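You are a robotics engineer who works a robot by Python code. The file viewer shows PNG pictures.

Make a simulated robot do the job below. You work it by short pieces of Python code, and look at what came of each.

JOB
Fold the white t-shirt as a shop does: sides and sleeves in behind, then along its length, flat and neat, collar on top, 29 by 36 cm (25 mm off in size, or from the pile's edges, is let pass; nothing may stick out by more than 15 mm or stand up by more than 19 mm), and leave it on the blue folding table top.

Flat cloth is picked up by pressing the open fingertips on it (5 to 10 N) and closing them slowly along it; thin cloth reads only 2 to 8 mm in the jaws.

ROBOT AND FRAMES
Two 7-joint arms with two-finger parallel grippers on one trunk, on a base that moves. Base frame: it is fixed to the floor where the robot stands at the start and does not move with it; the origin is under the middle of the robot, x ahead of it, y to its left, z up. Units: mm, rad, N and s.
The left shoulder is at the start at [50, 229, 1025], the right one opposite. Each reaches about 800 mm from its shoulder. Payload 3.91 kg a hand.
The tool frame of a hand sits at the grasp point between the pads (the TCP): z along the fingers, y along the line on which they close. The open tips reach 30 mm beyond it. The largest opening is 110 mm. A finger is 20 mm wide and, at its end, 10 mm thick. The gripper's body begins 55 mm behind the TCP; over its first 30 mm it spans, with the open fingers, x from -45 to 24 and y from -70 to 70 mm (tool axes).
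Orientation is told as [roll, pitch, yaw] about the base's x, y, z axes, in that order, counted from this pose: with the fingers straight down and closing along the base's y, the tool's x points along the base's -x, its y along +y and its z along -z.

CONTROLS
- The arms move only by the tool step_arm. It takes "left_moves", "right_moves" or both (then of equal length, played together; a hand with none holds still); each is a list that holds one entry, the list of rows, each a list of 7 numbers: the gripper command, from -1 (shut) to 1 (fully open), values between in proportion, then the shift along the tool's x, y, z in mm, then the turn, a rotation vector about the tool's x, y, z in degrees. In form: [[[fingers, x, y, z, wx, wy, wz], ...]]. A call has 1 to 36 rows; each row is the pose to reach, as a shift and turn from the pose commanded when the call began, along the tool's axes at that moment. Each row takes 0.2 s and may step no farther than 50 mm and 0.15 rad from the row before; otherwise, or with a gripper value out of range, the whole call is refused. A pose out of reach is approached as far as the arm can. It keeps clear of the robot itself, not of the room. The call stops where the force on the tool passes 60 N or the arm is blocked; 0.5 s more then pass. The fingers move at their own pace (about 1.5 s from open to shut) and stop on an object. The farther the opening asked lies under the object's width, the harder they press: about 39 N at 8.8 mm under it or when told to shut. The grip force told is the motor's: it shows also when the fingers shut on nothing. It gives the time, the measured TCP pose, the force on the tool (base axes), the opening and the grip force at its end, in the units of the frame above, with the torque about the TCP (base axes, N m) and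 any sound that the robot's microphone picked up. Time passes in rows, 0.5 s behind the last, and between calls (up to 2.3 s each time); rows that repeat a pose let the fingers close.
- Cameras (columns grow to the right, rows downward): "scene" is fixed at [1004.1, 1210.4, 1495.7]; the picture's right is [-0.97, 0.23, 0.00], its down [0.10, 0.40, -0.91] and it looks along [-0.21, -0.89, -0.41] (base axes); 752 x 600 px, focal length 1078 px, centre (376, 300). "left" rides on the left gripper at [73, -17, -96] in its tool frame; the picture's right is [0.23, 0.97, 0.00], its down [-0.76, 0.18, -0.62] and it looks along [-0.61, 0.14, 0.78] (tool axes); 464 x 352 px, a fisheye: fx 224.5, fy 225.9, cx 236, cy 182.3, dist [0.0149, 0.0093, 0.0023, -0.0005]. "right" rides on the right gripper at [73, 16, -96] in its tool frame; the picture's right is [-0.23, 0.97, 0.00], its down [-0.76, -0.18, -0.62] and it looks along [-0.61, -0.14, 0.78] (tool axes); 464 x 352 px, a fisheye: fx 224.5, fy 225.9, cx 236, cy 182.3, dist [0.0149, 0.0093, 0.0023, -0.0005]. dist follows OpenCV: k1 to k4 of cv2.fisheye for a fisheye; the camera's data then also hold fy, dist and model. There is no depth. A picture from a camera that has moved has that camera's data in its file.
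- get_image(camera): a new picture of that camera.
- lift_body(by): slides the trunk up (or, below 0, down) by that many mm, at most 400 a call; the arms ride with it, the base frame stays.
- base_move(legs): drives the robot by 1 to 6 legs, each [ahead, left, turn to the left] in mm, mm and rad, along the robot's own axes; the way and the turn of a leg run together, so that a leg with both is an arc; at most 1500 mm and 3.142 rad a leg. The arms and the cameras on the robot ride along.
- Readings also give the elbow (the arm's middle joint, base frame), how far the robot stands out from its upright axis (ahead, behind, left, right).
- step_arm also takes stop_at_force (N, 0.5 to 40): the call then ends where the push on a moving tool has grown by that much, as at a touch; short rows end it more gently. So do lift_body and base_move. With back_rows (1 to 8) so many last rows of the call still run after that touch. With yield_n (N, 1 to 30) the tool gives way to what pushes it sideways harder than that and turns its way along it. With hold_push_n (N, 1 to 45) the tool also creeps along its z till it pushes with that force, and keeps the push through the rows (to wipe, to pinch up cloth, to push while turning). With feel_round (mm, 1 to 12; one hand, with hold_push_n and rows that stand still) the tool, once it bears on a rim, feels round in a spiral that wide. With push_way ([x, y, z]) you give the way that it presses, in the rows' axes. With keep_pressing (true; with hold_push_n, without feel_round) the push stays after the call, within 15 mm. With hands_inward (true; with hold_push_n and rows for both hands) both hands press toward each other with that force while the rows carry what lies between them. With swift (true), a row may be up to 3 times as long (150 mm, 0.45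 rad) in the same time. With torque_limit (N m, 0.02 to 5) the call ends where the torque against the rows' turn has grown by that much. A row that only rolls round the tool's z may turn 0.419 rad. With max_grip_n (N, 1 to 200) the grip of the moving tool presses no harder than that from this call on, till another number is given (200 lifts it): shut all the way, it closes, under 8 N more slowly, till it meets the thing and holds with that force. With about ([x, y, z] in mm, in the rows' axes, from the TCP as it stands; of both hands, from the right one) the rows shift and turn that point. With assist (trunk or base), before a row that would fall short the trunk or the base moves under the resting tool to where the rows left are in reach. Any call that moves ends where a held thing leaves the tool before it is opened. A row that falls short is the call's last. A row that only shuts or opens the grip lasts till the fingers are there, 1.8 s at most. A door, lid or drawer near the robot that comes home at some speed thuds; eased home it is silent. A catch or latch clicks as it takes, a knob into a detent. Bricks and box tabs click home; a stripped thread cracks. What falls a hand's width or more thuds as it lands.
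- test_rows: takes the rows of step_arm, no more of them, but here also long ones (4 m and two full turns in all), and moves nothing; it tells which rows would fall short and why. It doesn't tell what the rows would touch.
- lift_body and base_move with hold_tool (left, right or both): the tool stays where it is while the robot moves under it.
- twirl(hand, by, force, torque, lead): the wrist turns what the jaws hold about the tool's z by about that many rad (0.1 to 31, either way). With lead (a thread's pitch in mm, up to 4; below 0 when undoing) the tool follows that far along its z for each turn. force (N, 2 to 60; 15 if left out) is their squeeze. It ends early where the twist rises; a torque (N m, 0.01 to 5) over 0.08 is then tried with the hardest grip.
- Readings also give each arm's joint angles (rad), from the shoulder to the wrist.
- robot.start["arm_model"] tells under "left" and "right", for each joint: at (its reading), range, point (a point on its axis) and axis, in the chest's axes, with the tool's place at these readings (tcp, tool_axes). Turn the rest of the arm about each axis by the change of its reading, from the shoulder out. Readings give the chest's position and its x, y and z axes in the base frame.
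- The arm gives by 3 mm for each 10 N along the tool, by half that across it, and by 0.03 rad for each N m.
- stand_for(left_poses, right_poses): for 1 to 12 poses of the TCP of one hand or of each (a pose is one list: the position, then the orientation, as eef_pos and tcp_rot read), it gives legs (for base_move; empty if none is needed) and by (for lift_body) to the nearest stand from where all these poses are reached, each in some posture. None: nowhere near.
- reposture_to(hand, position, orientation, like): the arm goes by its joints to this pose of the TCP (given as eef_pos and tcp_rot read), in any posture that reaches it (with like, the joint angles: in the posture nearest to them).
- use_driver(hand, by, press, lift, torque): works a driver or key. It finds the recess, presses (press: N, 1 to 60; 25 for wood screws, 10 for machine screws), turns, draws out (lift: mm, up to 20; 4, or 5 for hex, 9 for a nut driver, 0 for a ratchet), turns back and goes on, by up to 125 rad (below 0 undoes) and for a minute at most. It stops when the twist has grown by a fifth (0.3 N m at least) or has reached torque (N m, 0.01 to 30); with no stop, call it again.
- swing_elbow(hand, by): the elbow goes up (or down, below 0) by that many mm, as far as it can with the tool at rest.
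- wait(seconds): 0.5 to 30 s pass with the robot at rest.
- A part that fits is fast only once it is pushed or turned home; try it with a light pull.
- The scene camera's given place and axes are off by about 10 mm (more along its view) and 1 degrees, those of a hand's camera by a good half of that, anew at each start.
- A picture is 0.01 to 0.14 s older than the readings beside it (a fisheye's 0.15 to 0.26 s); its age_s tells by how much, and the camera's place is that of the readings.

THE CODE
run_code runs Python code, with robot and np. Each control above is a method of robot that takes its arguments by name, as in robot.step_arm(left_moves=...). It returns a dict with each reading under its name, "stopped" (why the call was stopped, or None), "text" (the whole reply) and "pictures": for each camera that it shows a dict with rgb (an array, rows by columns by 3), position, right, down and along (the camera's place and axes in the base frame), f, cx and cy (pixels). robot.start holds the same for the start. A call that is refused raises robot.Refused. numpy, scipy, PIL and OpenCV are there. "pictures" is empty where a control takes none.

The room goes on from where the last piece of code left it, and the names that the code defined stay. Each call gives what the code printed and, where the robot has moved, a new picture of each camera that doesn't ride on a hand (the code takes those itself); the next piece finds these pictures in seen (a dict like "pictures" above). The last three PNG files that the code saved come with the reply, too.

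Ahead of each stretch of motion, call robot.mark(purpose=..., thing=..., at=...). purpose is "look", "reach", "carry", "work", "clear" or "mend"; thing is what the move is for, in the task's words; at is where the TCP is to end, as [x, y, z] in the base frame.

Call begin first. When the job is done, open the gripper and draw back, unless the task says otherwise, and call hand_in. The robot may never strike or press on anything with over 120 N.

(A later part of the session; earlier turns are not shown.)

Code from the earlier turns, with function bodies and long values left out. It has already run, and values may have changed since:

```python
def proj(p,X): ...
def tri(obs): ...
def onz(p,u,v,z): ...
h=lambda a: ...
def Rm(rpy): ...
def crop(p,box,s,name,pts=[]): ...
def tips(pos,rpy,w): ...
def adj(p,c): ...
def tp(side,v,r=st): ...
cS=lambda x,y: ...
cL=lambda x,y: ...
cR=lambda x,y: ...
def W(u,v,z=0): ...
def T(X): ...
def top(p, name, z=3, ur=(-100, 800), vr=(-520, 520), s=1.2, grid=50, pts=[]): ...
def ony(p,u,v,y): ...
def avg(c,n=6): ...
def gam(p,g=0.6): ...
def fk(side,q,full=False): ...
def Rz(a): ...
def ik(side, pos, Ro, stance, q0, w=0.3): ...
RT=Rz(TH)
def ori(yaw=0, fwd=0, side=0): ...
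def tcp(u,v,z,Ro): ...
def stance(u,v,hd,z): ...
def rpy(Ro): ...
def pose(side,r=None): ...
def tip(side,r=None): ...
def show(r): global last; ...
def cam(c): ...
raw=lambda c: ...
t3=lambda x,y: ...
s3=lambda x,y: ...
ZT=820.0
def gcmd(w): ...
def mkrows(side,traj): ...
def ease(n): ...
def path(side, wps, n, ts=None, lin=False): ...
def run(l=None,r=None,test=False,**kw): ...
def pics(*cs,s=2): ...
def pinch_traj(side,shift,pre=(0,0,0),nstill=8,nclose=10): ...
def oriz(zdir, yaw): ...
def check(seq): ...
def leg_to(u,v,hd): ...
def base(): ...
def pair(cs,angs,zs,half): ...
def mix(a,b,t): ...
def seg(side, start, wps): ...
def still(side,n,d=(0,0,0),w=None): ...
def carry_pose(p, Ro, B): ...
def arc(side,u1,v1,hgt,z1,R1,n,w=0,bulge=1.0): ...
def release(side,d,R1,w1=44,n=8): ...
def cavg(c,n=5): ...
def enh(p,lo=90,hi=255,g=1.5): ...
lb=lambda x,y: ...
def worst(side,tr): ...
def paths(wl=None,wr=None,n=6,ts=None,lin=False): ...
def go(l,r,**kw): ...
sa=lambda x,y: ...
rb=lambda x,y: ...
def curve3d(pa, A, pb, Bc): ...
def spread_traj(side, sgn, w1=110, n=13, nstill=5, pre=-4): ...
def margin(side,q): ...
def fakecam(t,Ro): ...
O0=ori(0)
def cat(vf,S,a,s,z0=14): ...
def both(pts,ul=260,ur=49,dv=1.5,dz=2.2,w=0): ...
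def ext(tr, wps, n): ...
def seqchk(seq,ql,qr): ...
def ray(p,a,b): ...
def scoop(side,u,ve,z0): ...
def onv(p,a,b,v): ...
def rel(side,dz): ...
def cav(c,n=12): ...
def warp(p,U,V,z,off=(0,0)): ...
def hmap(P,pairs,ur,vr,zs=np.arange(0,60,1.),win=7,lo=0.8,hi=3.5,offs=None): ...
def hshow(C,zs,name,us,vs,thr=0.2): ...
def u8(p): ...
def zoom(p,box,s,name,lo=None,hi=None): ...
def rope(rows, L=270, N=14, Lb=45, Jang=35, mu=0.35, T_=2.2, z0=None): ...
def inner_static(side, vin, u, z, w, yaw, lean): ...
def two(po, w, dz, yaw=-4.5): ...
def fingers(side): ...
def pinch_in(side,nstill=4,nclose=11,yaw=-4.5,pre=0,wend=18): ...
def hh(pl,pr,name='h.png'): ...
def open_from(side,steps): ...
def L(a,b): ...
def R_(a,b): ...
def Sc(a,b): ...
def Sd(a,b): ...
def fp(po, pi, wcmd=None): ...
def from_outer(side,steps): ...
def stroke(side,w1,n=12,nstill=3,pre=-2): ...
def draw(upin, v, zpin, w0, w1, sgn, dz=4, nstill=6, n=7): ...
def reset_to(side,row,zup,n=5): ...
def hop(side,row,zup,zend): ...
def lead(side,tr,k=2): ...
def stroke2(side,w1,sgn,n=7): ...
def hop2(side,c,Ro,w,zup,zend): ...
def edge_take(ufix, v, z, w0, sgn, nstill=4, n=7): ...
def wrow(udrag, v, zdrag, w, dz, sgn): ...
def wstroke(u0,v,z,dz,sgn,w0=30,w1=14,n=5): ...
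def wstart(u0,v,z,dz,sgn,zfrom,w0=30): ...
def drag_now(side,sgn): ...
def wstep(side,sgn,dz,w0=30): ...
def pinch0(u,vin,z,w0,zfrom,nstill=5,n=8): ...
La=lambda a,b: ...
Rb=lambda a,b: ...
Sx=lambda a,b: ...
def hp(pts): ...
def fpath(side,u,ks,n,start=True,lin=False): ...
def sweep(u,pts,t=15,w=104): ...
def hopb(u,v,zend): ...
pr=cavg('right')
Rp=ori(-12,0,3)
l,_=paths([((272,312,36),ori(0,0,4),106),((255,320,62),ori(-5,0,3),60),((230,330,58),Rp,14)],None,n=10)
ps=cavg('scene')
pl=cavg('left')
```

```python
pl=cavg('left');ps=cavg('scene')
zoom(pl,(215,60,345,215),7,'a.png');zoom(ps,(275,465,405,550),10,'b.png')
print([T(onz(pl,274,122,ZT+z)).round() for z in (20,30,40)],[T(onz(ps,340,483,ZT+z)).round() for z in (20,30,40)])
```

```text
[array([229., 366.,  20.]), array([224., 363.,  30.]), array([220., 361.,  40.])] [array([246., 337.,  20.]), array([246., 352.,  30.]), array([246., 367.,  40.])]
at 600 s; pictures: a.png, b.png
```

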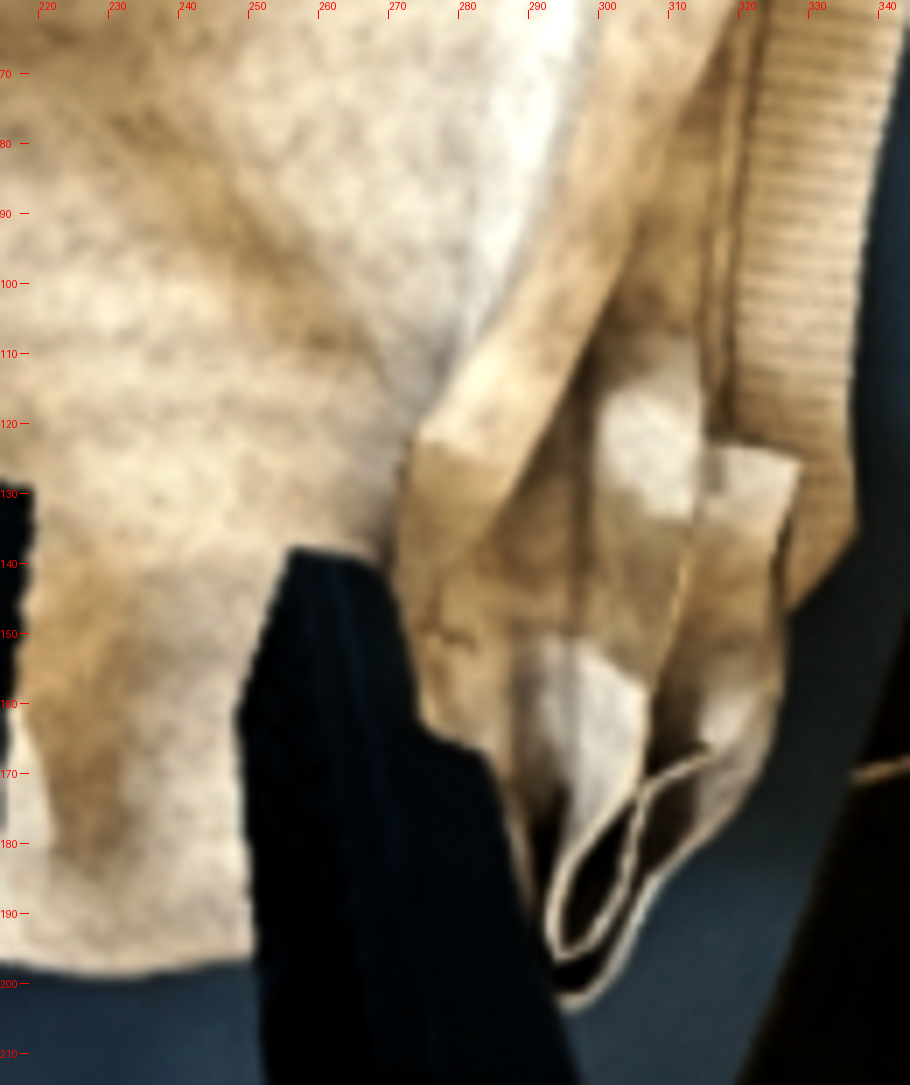

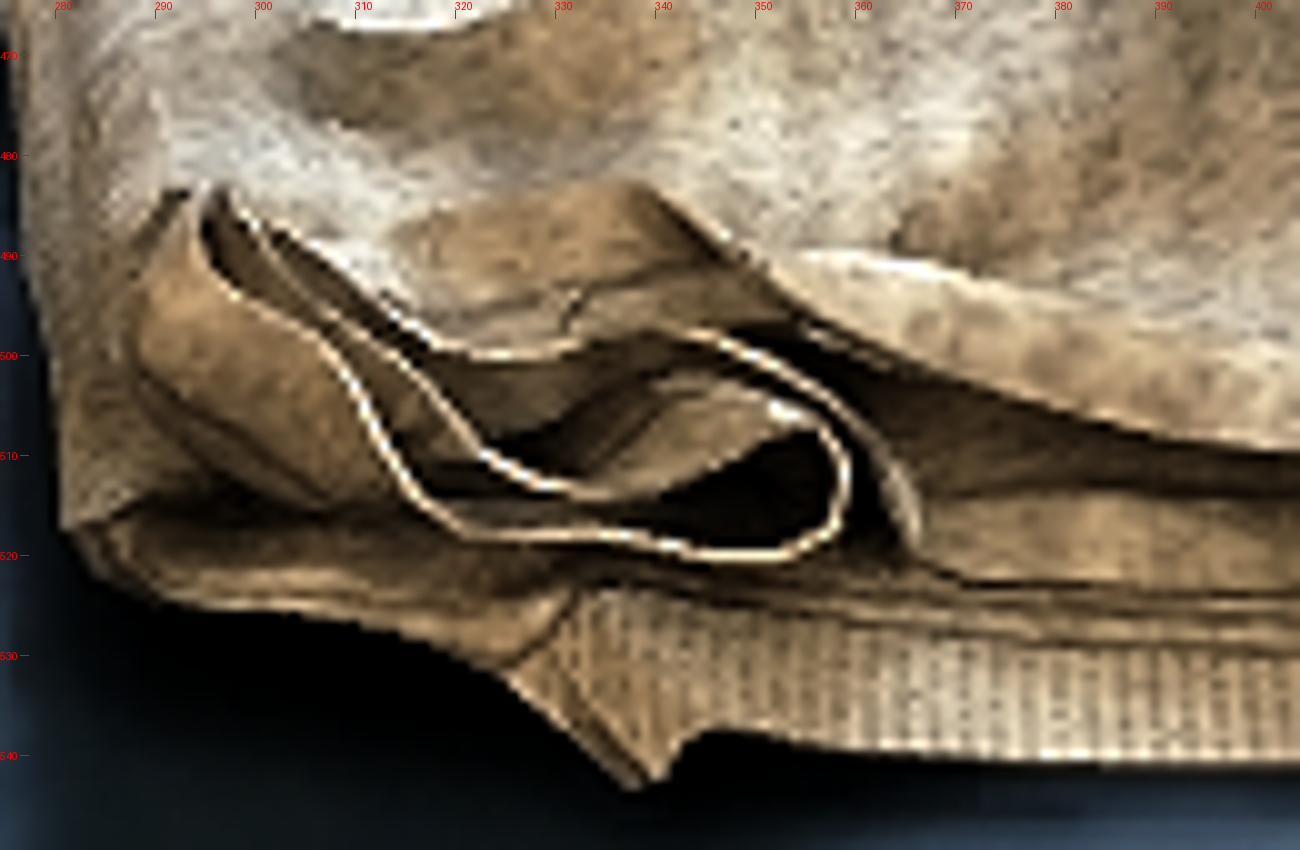

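```python
Rp=ori(-14,0,3)
l,_=paths([((236,333,48),Rp,14),((240,334,24),Rp,14)],None,n=6,ts=[0.4,1])
l=[(a,b,14) for a,b,c in l]
o=go(l,None)
pl=cavg('left',2);crop(pl,(100,40,400,260),4,'b.png')
```

```text
every row is in reach
t 601.9 stopped None base [349.9, 394.2, -0.462] chest [349.9, 392.1, 1140.7]
  left tip [240.1 334.   24.1] F [0.0, 0.5, 0.0] w 13.7 g 0.0 q [ 1.45  0.35 -1.66  1.61  1.44 -1.5   1.29] el [205. 618. 284.]
  right tip [ 73.  327.8  11.6] F [-1.0, -0.4, 3.7] w 109.8 g 0.7 q [ 1.57  0.26 -1.88  2.1  -1.73  1.24 -1.53] el [ 66.  26. 315.]
["left joints allow a turn about the tool's z of: [4.189, -1.745]"]
at 602 s; pictures: scene, b.png
```

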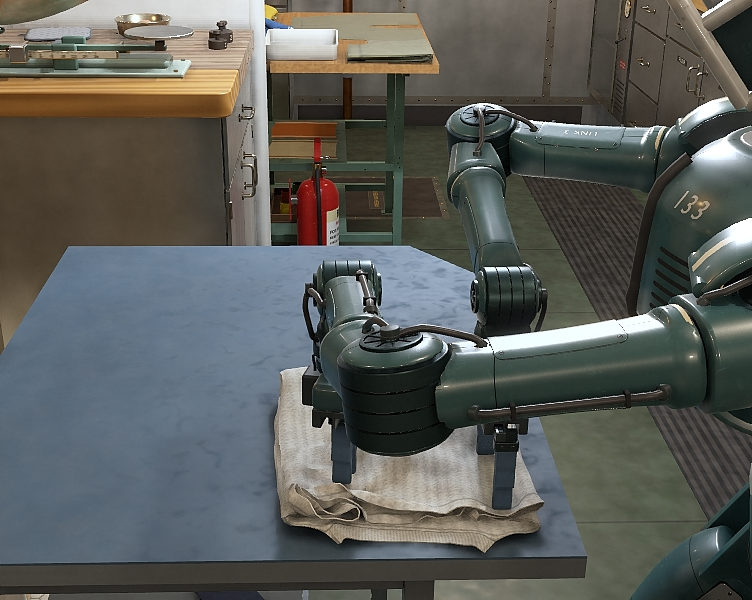

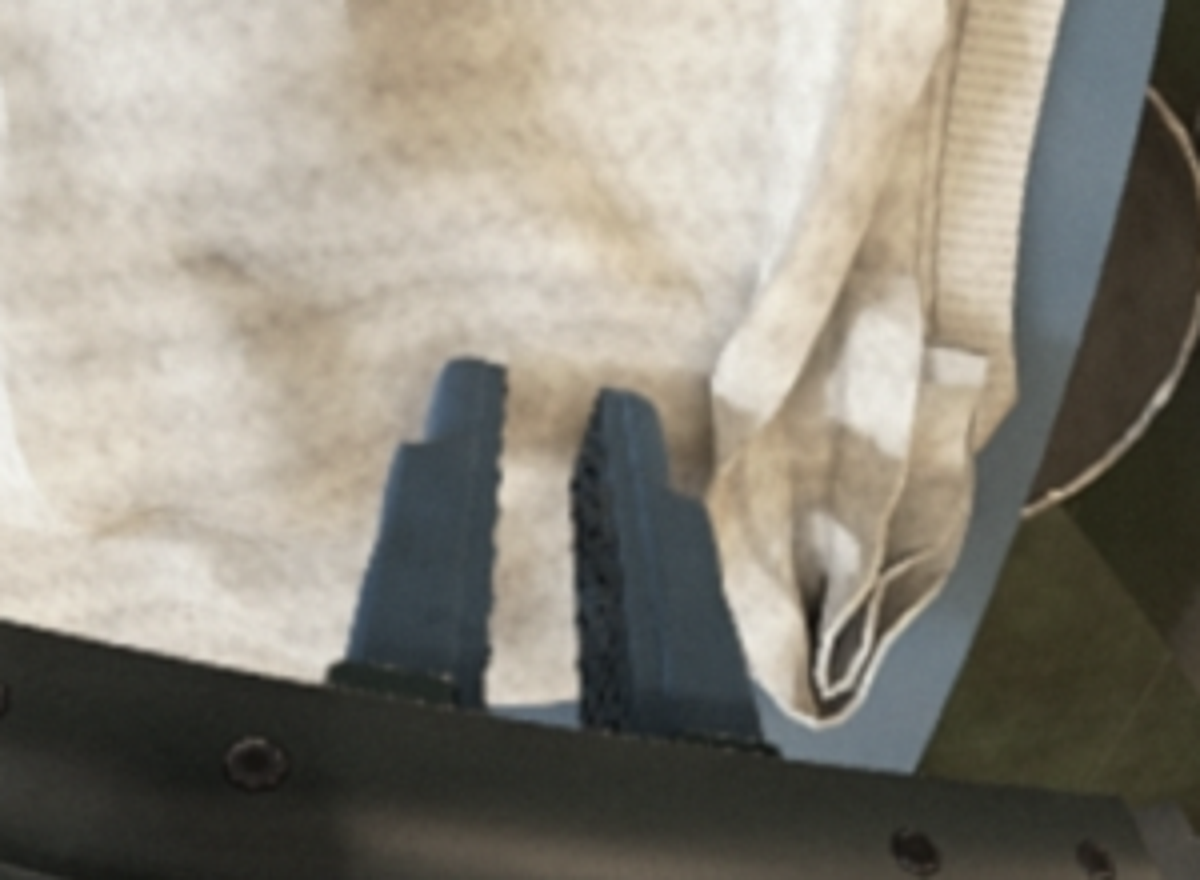

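```python
def open_y(side,yaw,steps):
    pi,po=fingers(side);tr=[]
    for w,t,dz in steps:
        Ro=ori(yaw,0,t);y=RT.T@Ro[:,1];tr.append((po+[0,0,dz]+y*w/2,Ro,w))
    return tr
steps=[(14,3,-6)]+[(14,3,-9)]*3+[(w,3,-9) for w in np.linspace(14,88,13)[1:]]+[(88,3,-9)]
o=go(open_y('left',-14,steps),None,hold_push_n=5)
ps=cavg('scene');pl=cavg('left')
crop(pl,(120,20,440,260),4,'b.png');crop(ps,(260,380,560,580),5,'a.png');print(fingers('left'))
```

```text
every row is in reach
t 605.8 stopped None base [349.9, 394.2, -0.462] chest [349.6, 392.1, 1140.7]
  left tip [249.  369.3  12.9] F [-0.3, -0.3, 4.1] w 87.6 g 0.7 q [ 1.43  0.47 -1.67  1.69  1.4  -1.46  1.24] el [200. 654. 278.]
  right tip [ 72.9 327.9  11.7] F [-0.9, -0.2, 3.6] w 109.8 g 0.6 q [ 1.57  0.26 -1.88  2.1  -1.73  1.24 -1.53] el [ 66.  26. 315.]
["left joints allow a turn about the tool's z of: [4.189, -1.745]"]
(array([259.644, 411.778,  14.677]), array([238.309, 326.888,  11.174]))
at 606 s; pictures: scene, b.png, a.png
```

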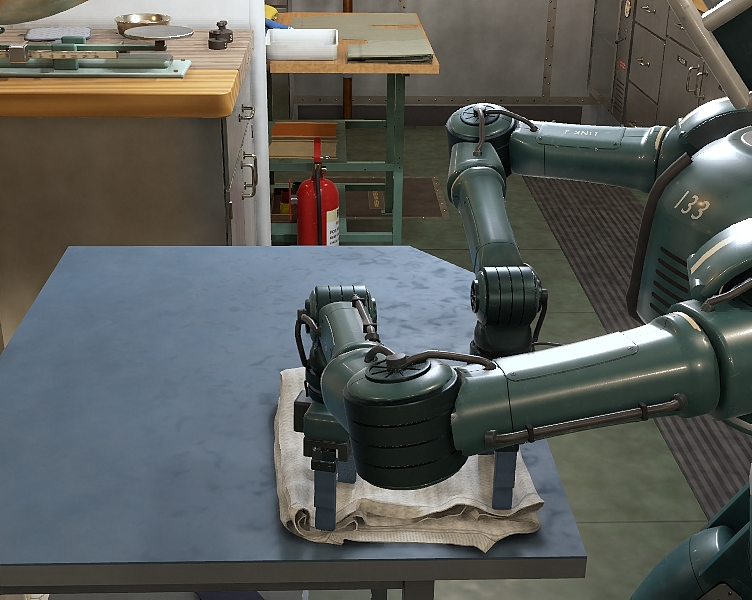

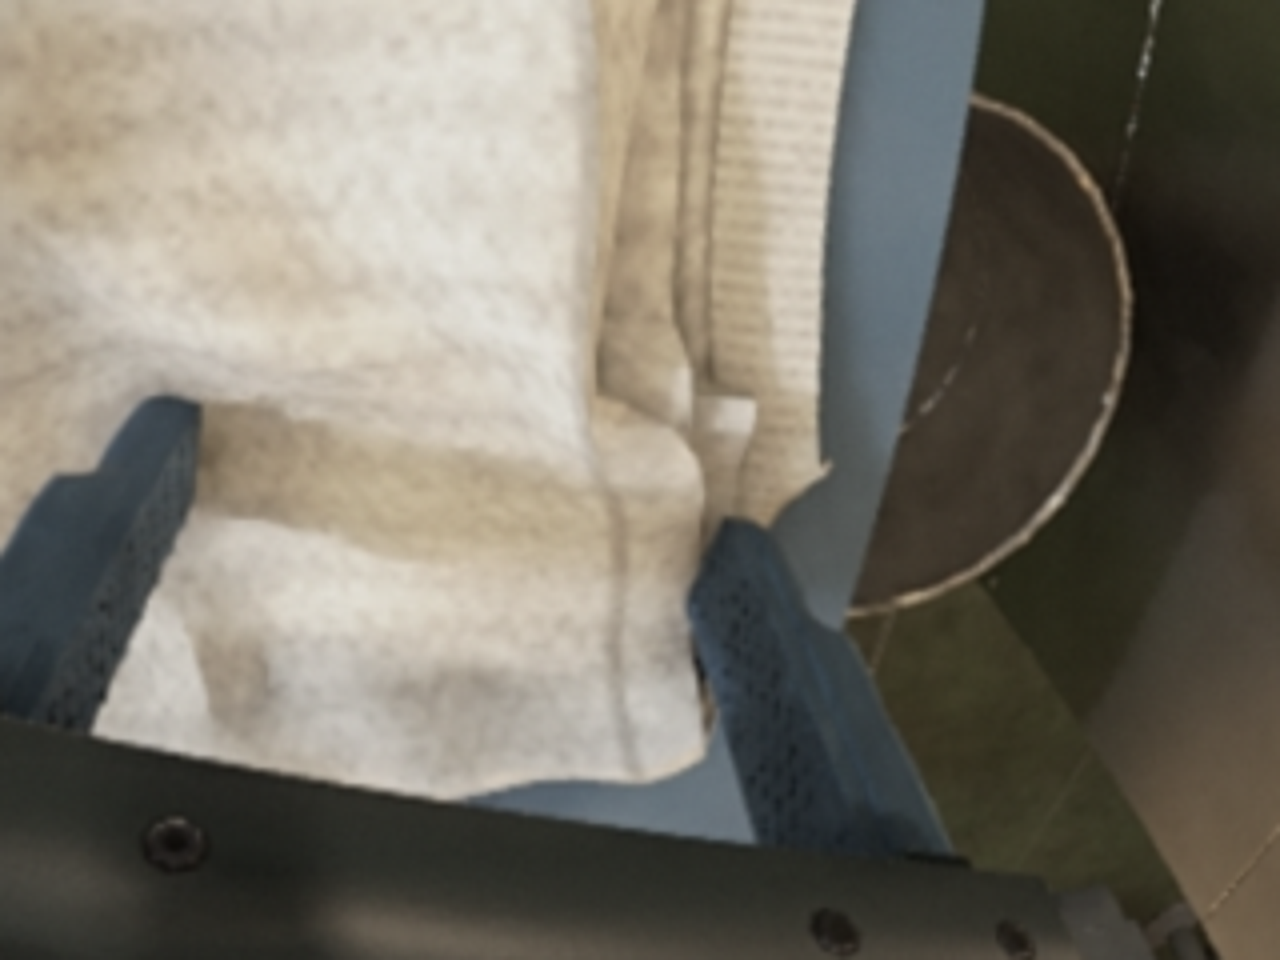

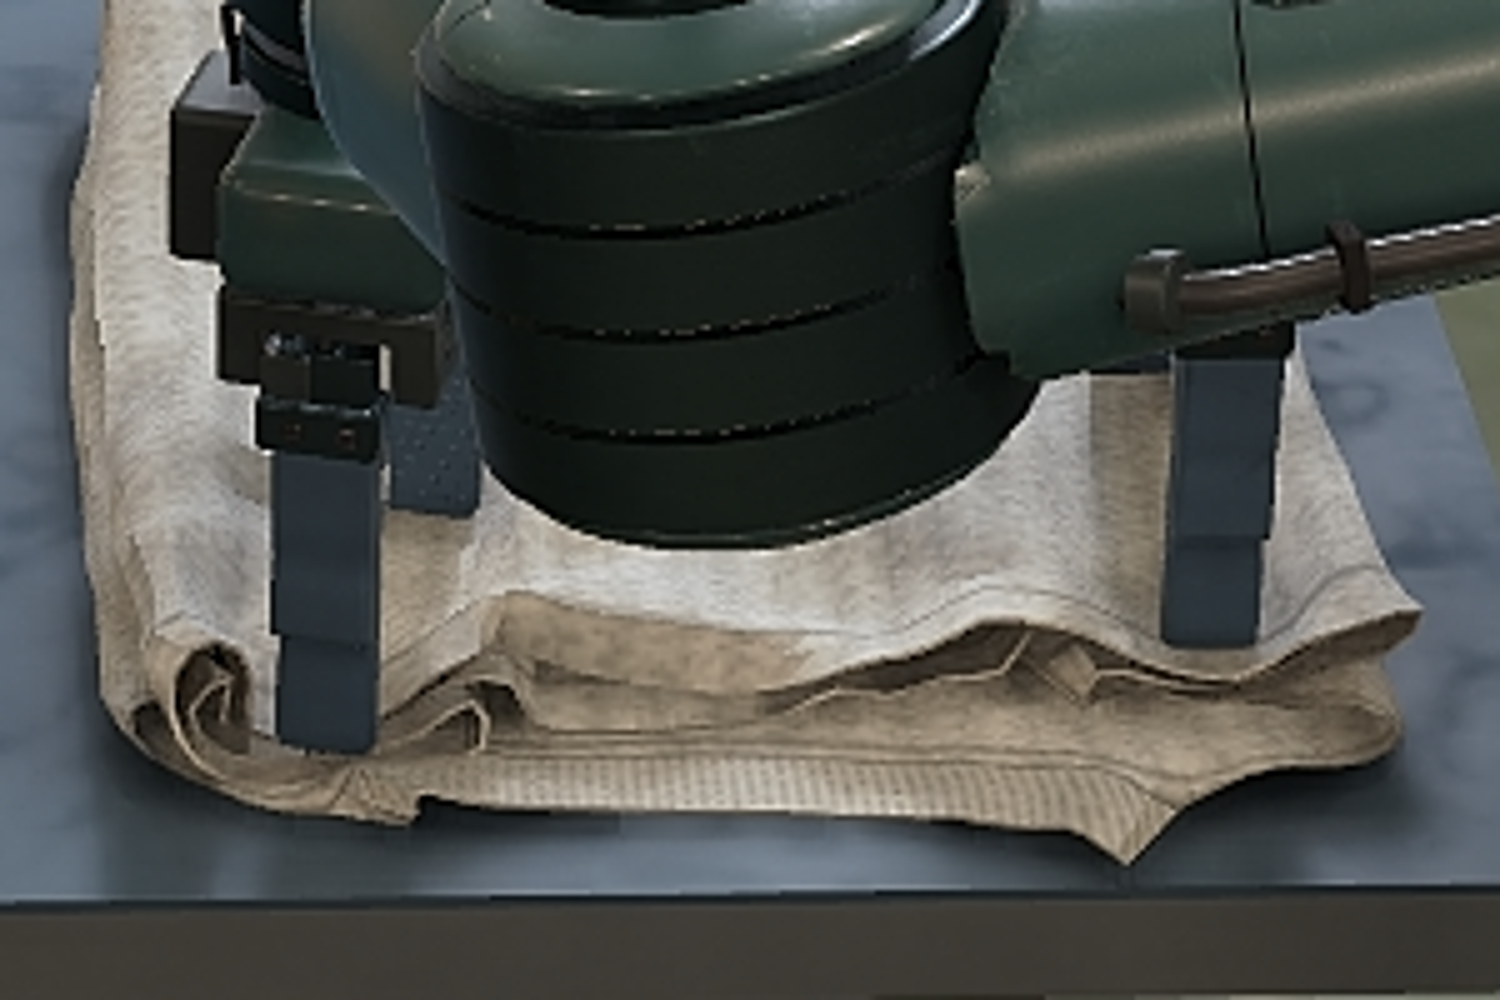

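```python
robot.mark(purpose="mend",thing="white t-shirt: smooth the pucker at the near corner of the fold",at=tcp(80,200,170,O0).tolist())
l,r=paths([((249,369,40),ori(-13,0,3),88),((262,320,130),ori(-6,0,0),60),((280,270,190),O0,40)],[((73,327,40),ori(0,0,3),108),((85,270,120),O0,70),((100,200,180),O0,40)],n=10)
o=go(l,r)
ps=cavg('scene');pl=cavg('left');pr=cavg('right')
hh(pl,pr);crop(ps,(260,340,560,570),5,'a.png')
```

```text
every row is in reach
t 608.4 stopped None base [349.9, 394.3, -0.462] chest [350.3, 392.0, 1141.3]
  left tip [280.8 268.8 186.4] F [-0.3, 0.6, -0.1] w 41.2 g 0.0 q [ 1.69  0.13 -1.47  1.23  1.65 -1.74  1.35] el [199. 551. 361.]
  right tip [100.1 198.9 177.7] F [-0.5, 0.6, 0.2] w 39.5 g 0.0 q [ 1.88  0.7  -1.63  2.15 -1.3   1.55 -1.95] el [-28. -76. 396.]
["left joints allow a turn about the tool's z of: [4.363, -1.571]", "right joints allow a turn about the tool's z of: [5.411, -1.047]"]
at 608 s; pictures: scene, h.png, a.png
```

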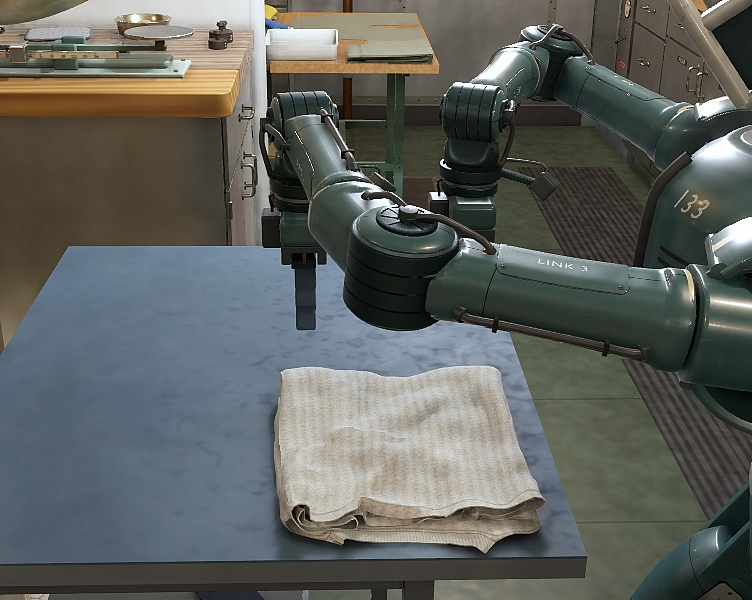

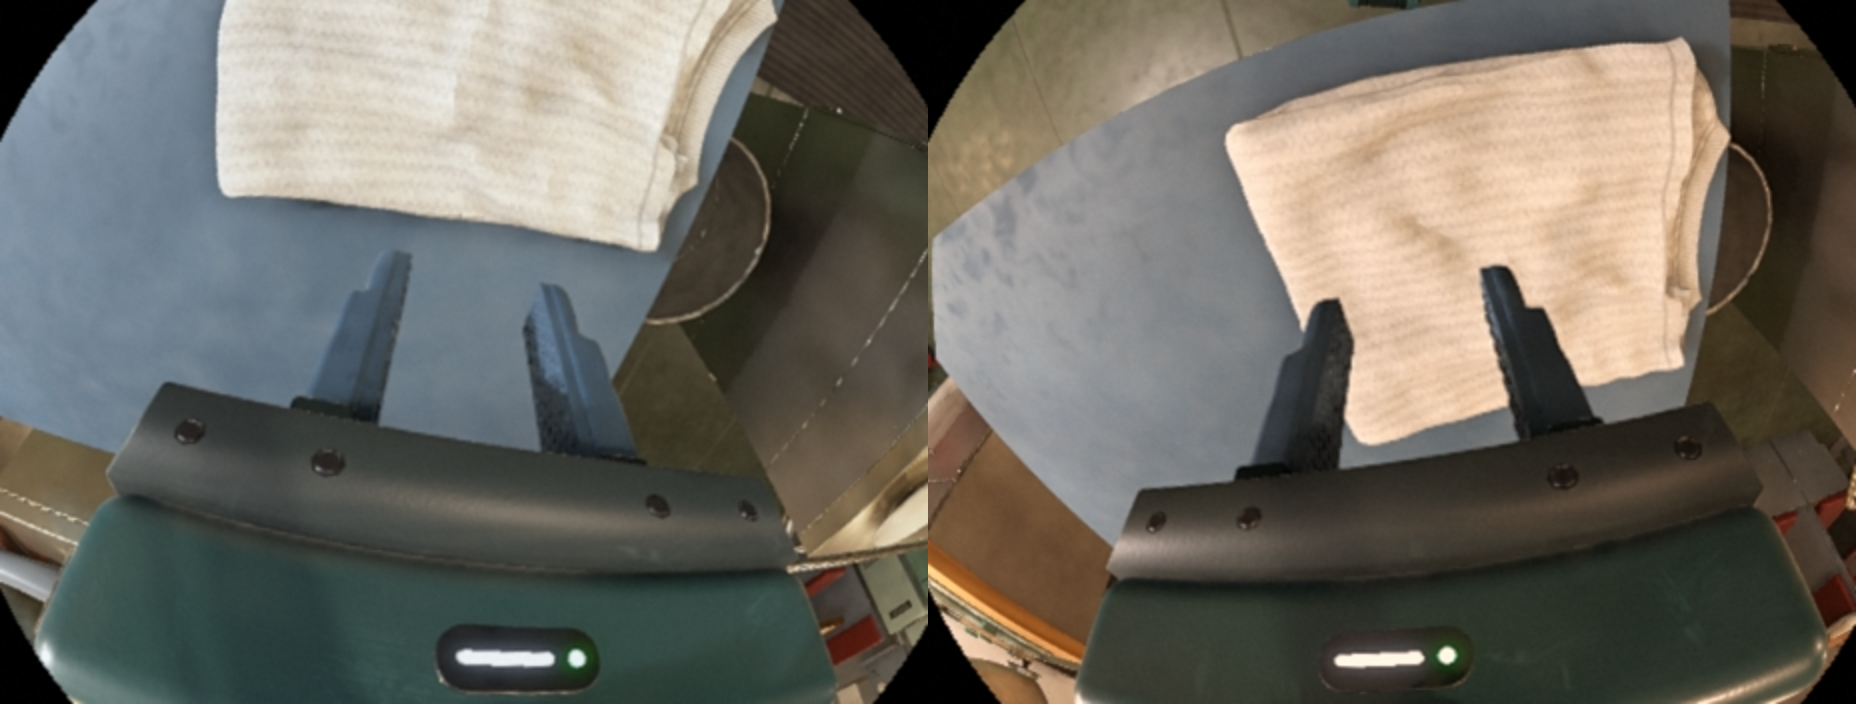

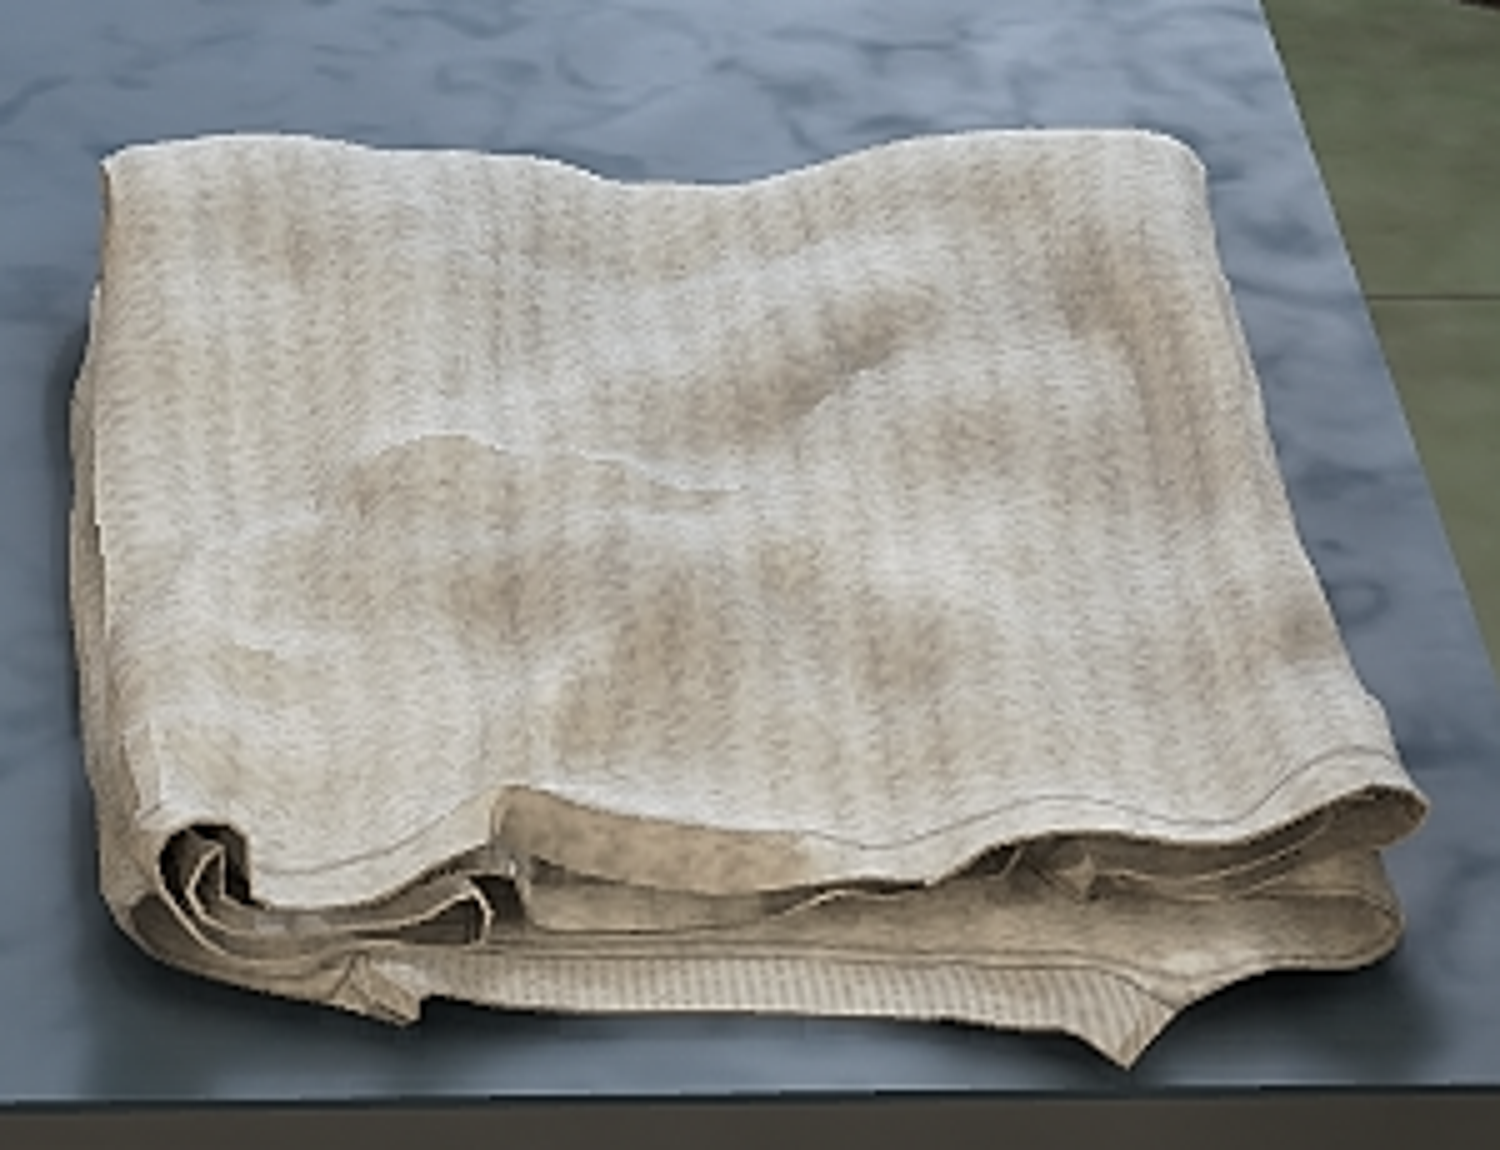

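```python
top(pr,'b.png',z=16,ur=(-20,370),vr=(30,480),s=2.2);top(pl,'c.png',z=16,ur=(-20,370),vr=(30,480),s=2.2)
zs=np.arange(0,60,1.)
us,vs,C=hmap([pl,pr,ps],[(0,1),(0,2),(1,2)],(10,340),(50,460),zs)
Z,q=hshow(C.mean(1),zs,'a.png',us,vs,thr=0.12)
```

```text
at 608 s; pictures: b.png, c.png, a.png
```

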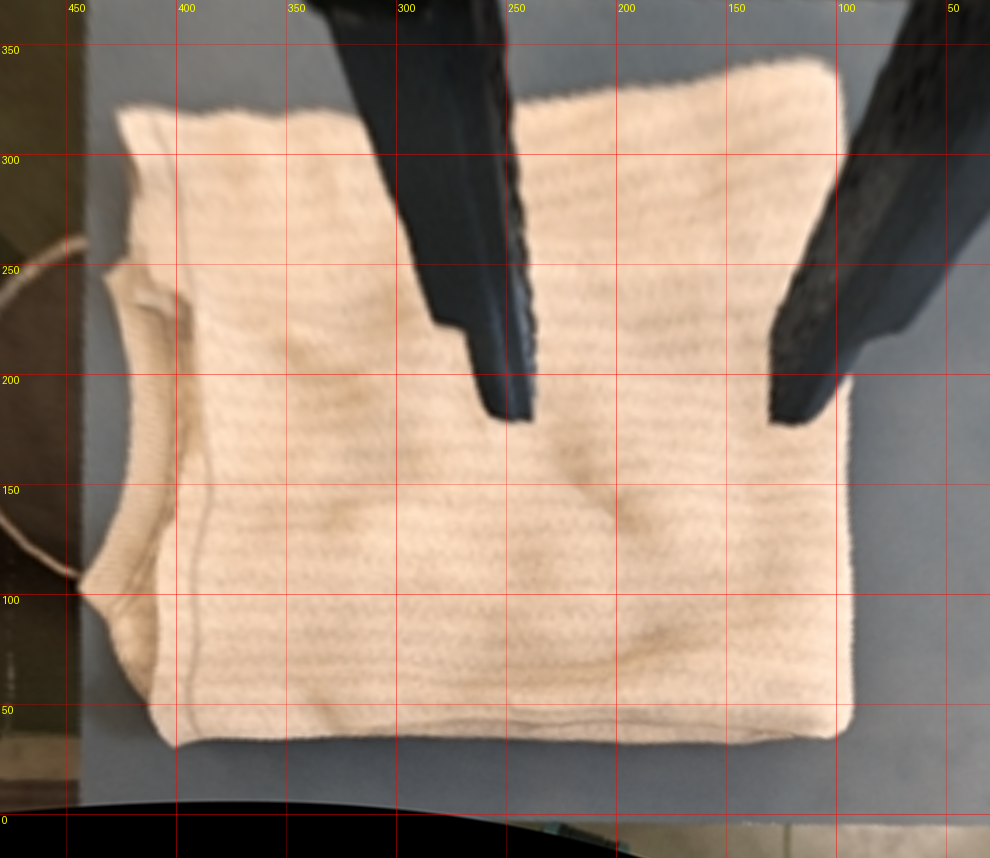

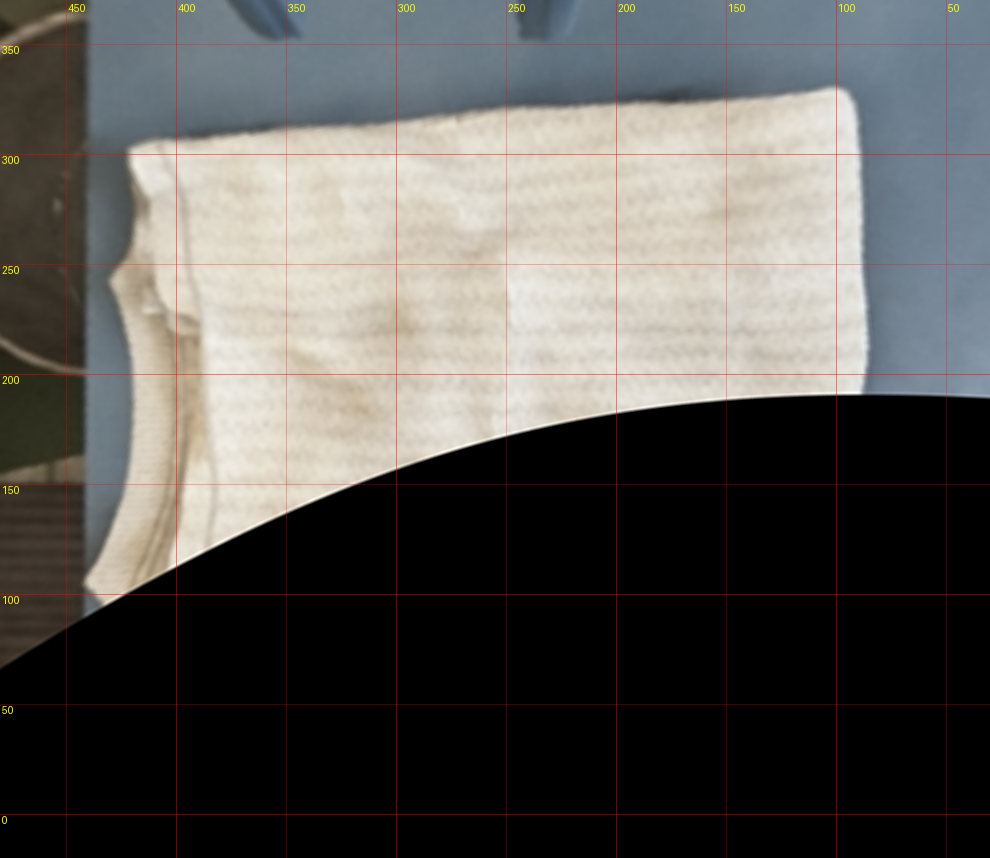

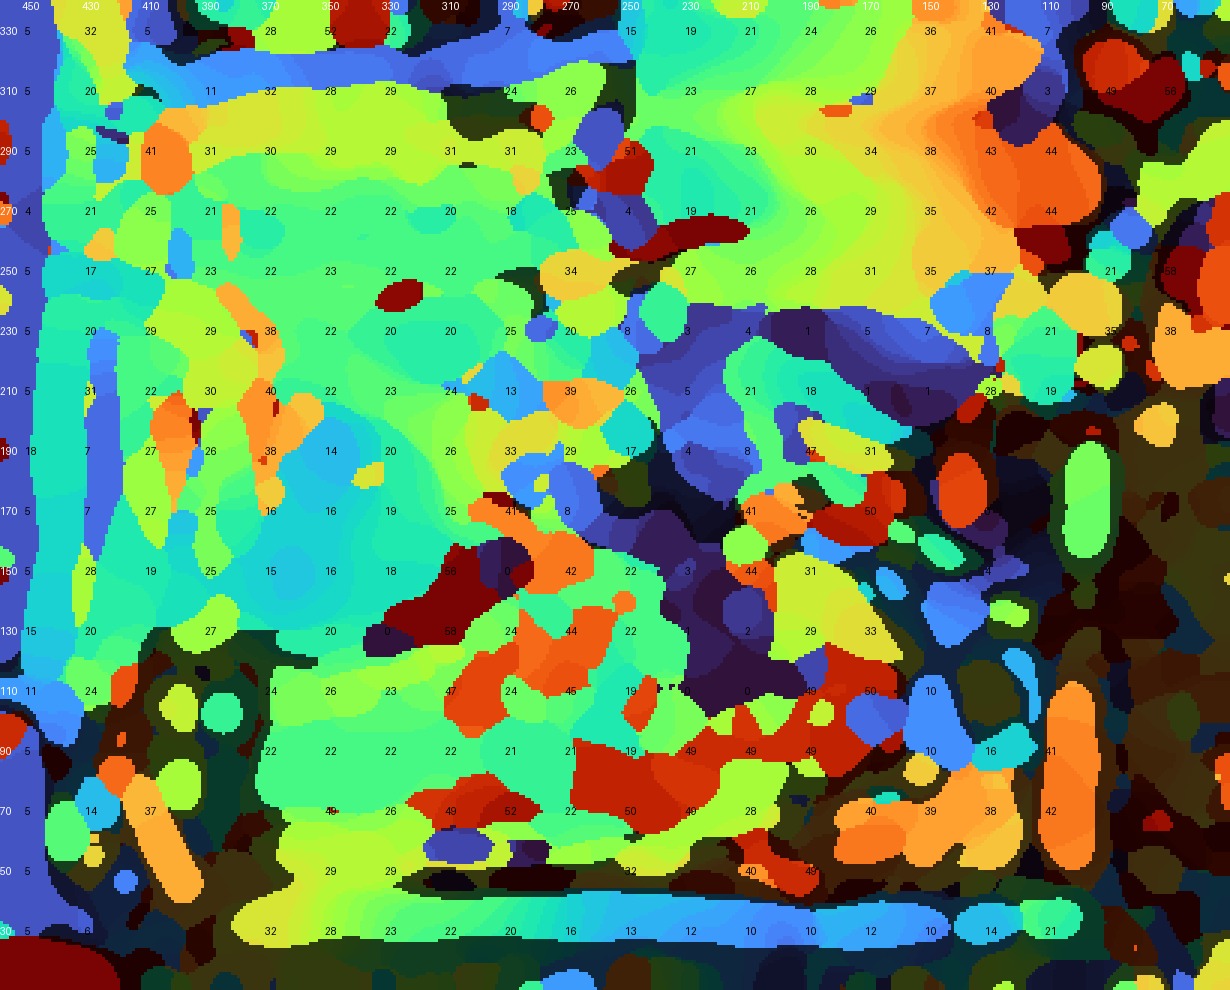

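```python
R9=ori(-90,0,0)
robot.mark(purpose="mend",thing="white t-shirt: pin the collar and draw the top layer toward the fold to set the length",at=tcp(179,142,15,R9).tolist())
l,r=paths([((225,370,140),ori(-50,0,0),85),((175,428,55),R9,110)],[((150,160,130),ori(-50,0,0),85),((179,142,62),R9,110)],n=12)
o=go(l,r)
ps=cavg('scene');pl=cavg('left');pr=cavg('right')
hh(pl,pr);top(pl,'c.png',z=5,ur=(60,290),vr=(330,480),s=4,grid=10)
```

```text
every row is in reach
t 612.0 stopped None base [349.9, 394.2, -0.462] chest [350.2, 392.0, 1140.3]
  left tip [175.6 427.5  54.1] F [0.0, 0.5, 0.0] w 109.8 g 0.0 q [ 1.44  0.72 -1.59  2.12  1.43 -1.53  0.08] el [179. 729. 288.]
  right tip [178.5 142.2  61.2] F [-0.7, 1.0, 0.1] w 109.8 g 0.0 q [ 1.71  0.69 -1.87  1.86 -1.53  1.34 -0.66] el [-16. -76. 350.]
["left joints allow a turn about the tool's z of: [2.967, -2.967]", "right joints allow a turn about the tool's z of: [3.665, -2.269]"]
at 612 s; pictures: scene, h.png, c.png
```

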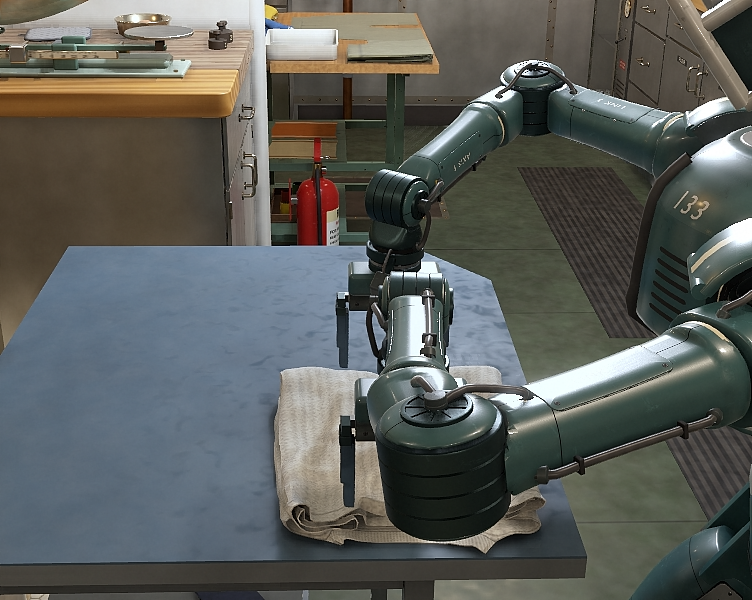

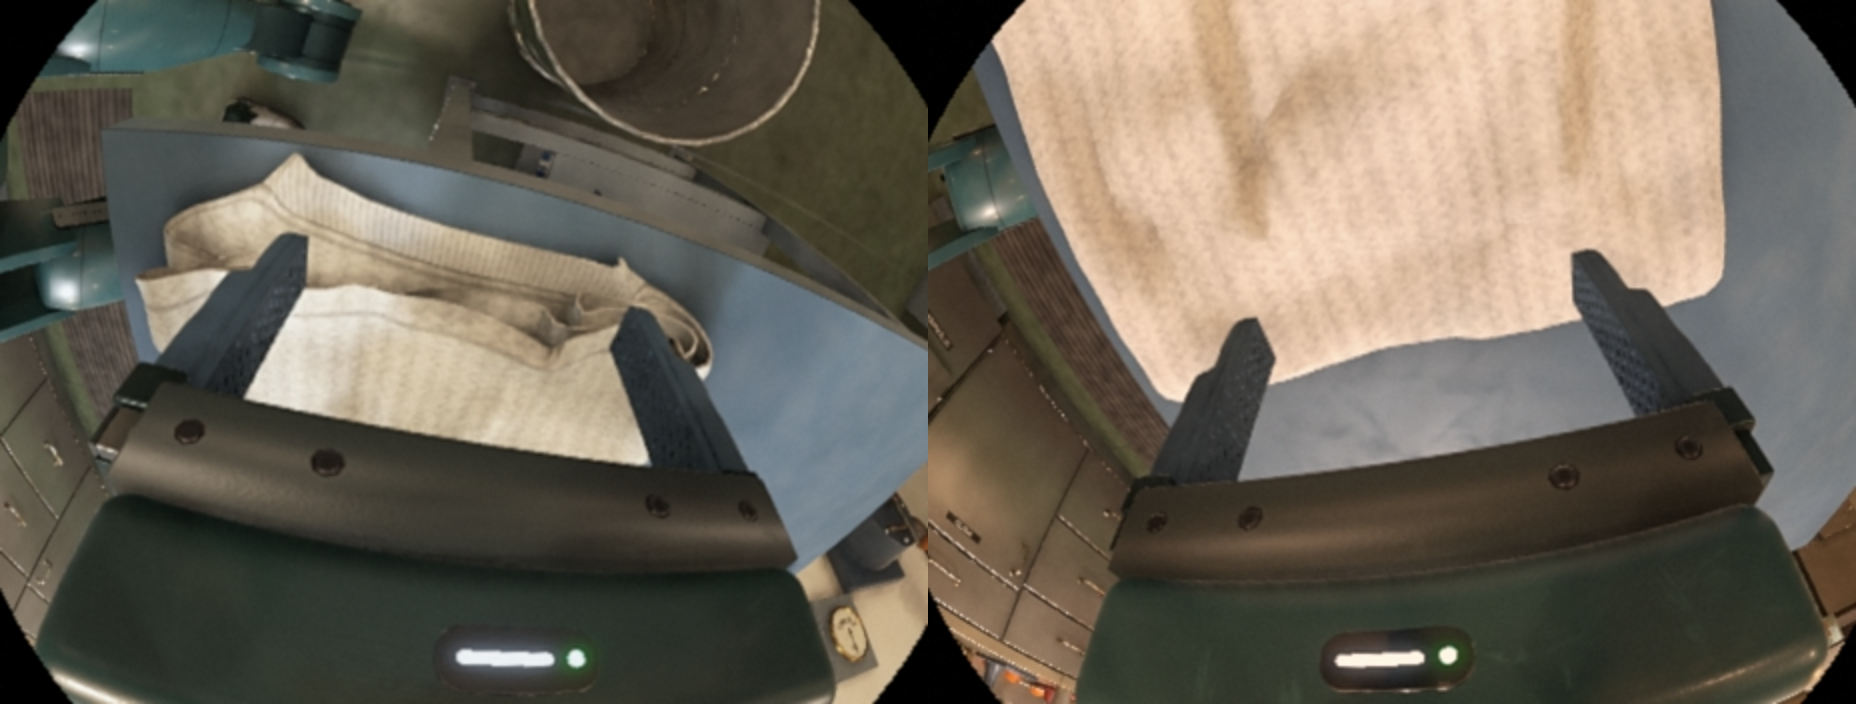

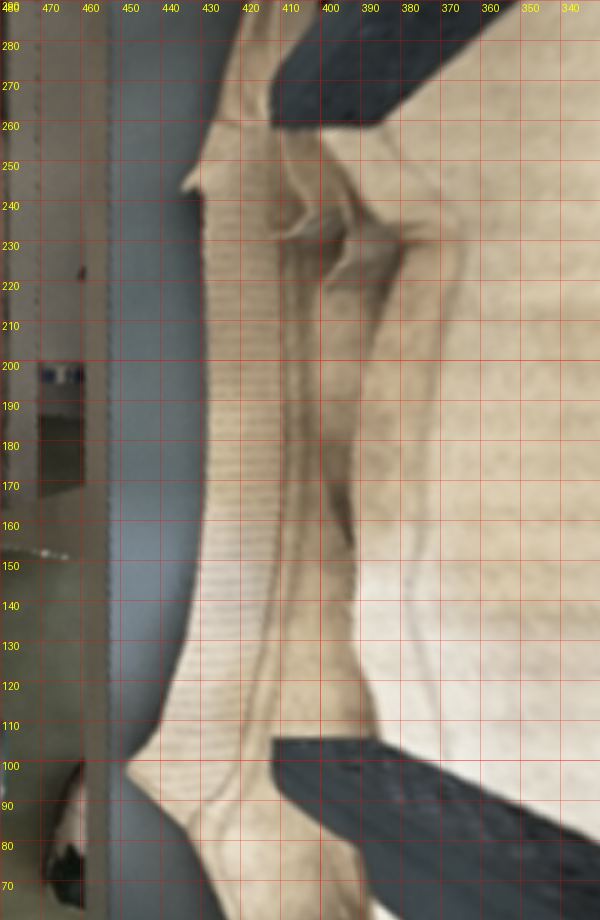

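```python
l,r=paths([((171,429,9),R9,110)],[((179,140,20),R9,110)],n=5)
o=go(l,r)
pL=tip('left')+[0,0,-2];pR=tip('right')+[0,0,-6]
e=np.clip(ease(10),0,1)
l=[(pL,R9,110)]*15;r=[(pR,R9,110)]*4+[(pR+[0,-35*s,0],R9,110) for s in e]+[(pR+[0,-35,0],R9,110)]
o=go(l,r,hold_push_n=5,keep_pressing=True)
ps=cavg('scene');pl=cavg('left');pr=cavg('right')
hh(pl,pr);top(pl,'c.png',z=5,ur=(10,340),vr=(250,480),s=3,grid=10);crop(ps,(260,330,560,570),4,'a.png')
```

```text
every row is in reach
t 613.9 stopped None base [349.9, 394.2, -0.462] chest [350.1, 392.0, 1140.4]
  left tip [171.3 429.3   9.1] F [-0.2, 0.5, 0.1] w 109.8 g 0.0 q [ 1.36  0.71 -1.65  2.1   1.31 -1.47  0.09] el [177. 726. 266.]
  right tip [179.1 139.6  20.2] F [-0.5, 0.8, 0.7] w 109.8 g 0.0 q [ 1.63  0.67 -1.91  1.83 -1.6   1.27 -0.66] el [-12. -74. 329.]
["left joints allow a turn about the tool's z of: [3.142, -2.967]", "right joints allow a turn about the tool's z of: [3.665, -2.269]"]
every row is in reach
t 617.8 stopped None base [349.9, 394.2, -0.462] chest [349.8, 392.5, 1140.4]
  left tip [171.6 428.7   4.5] F [0.0, -1.1, 5.3] w 109.8 g 0.0 q [ 1.35  0.71 -1.65  2.08  1.32 -1.46  0.07] el [175. 727. 263.]
  right tip [179.2 107.7   8.1] F [0.4, 4.3, 4.1] w 109.8 g 0.2 q [ 1.61  0.75 -1.92  1.8  -1.61  1.25 -0.75] el [-30. -89. 322.]
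["left joints allow a turn about the tool's z of: [3.142, -2.967]", "right joints allow a turn about the tool's z of: [3.665, -2.094]"]
at 625 s; pictures: scene, h.png, c.png, a.png
```

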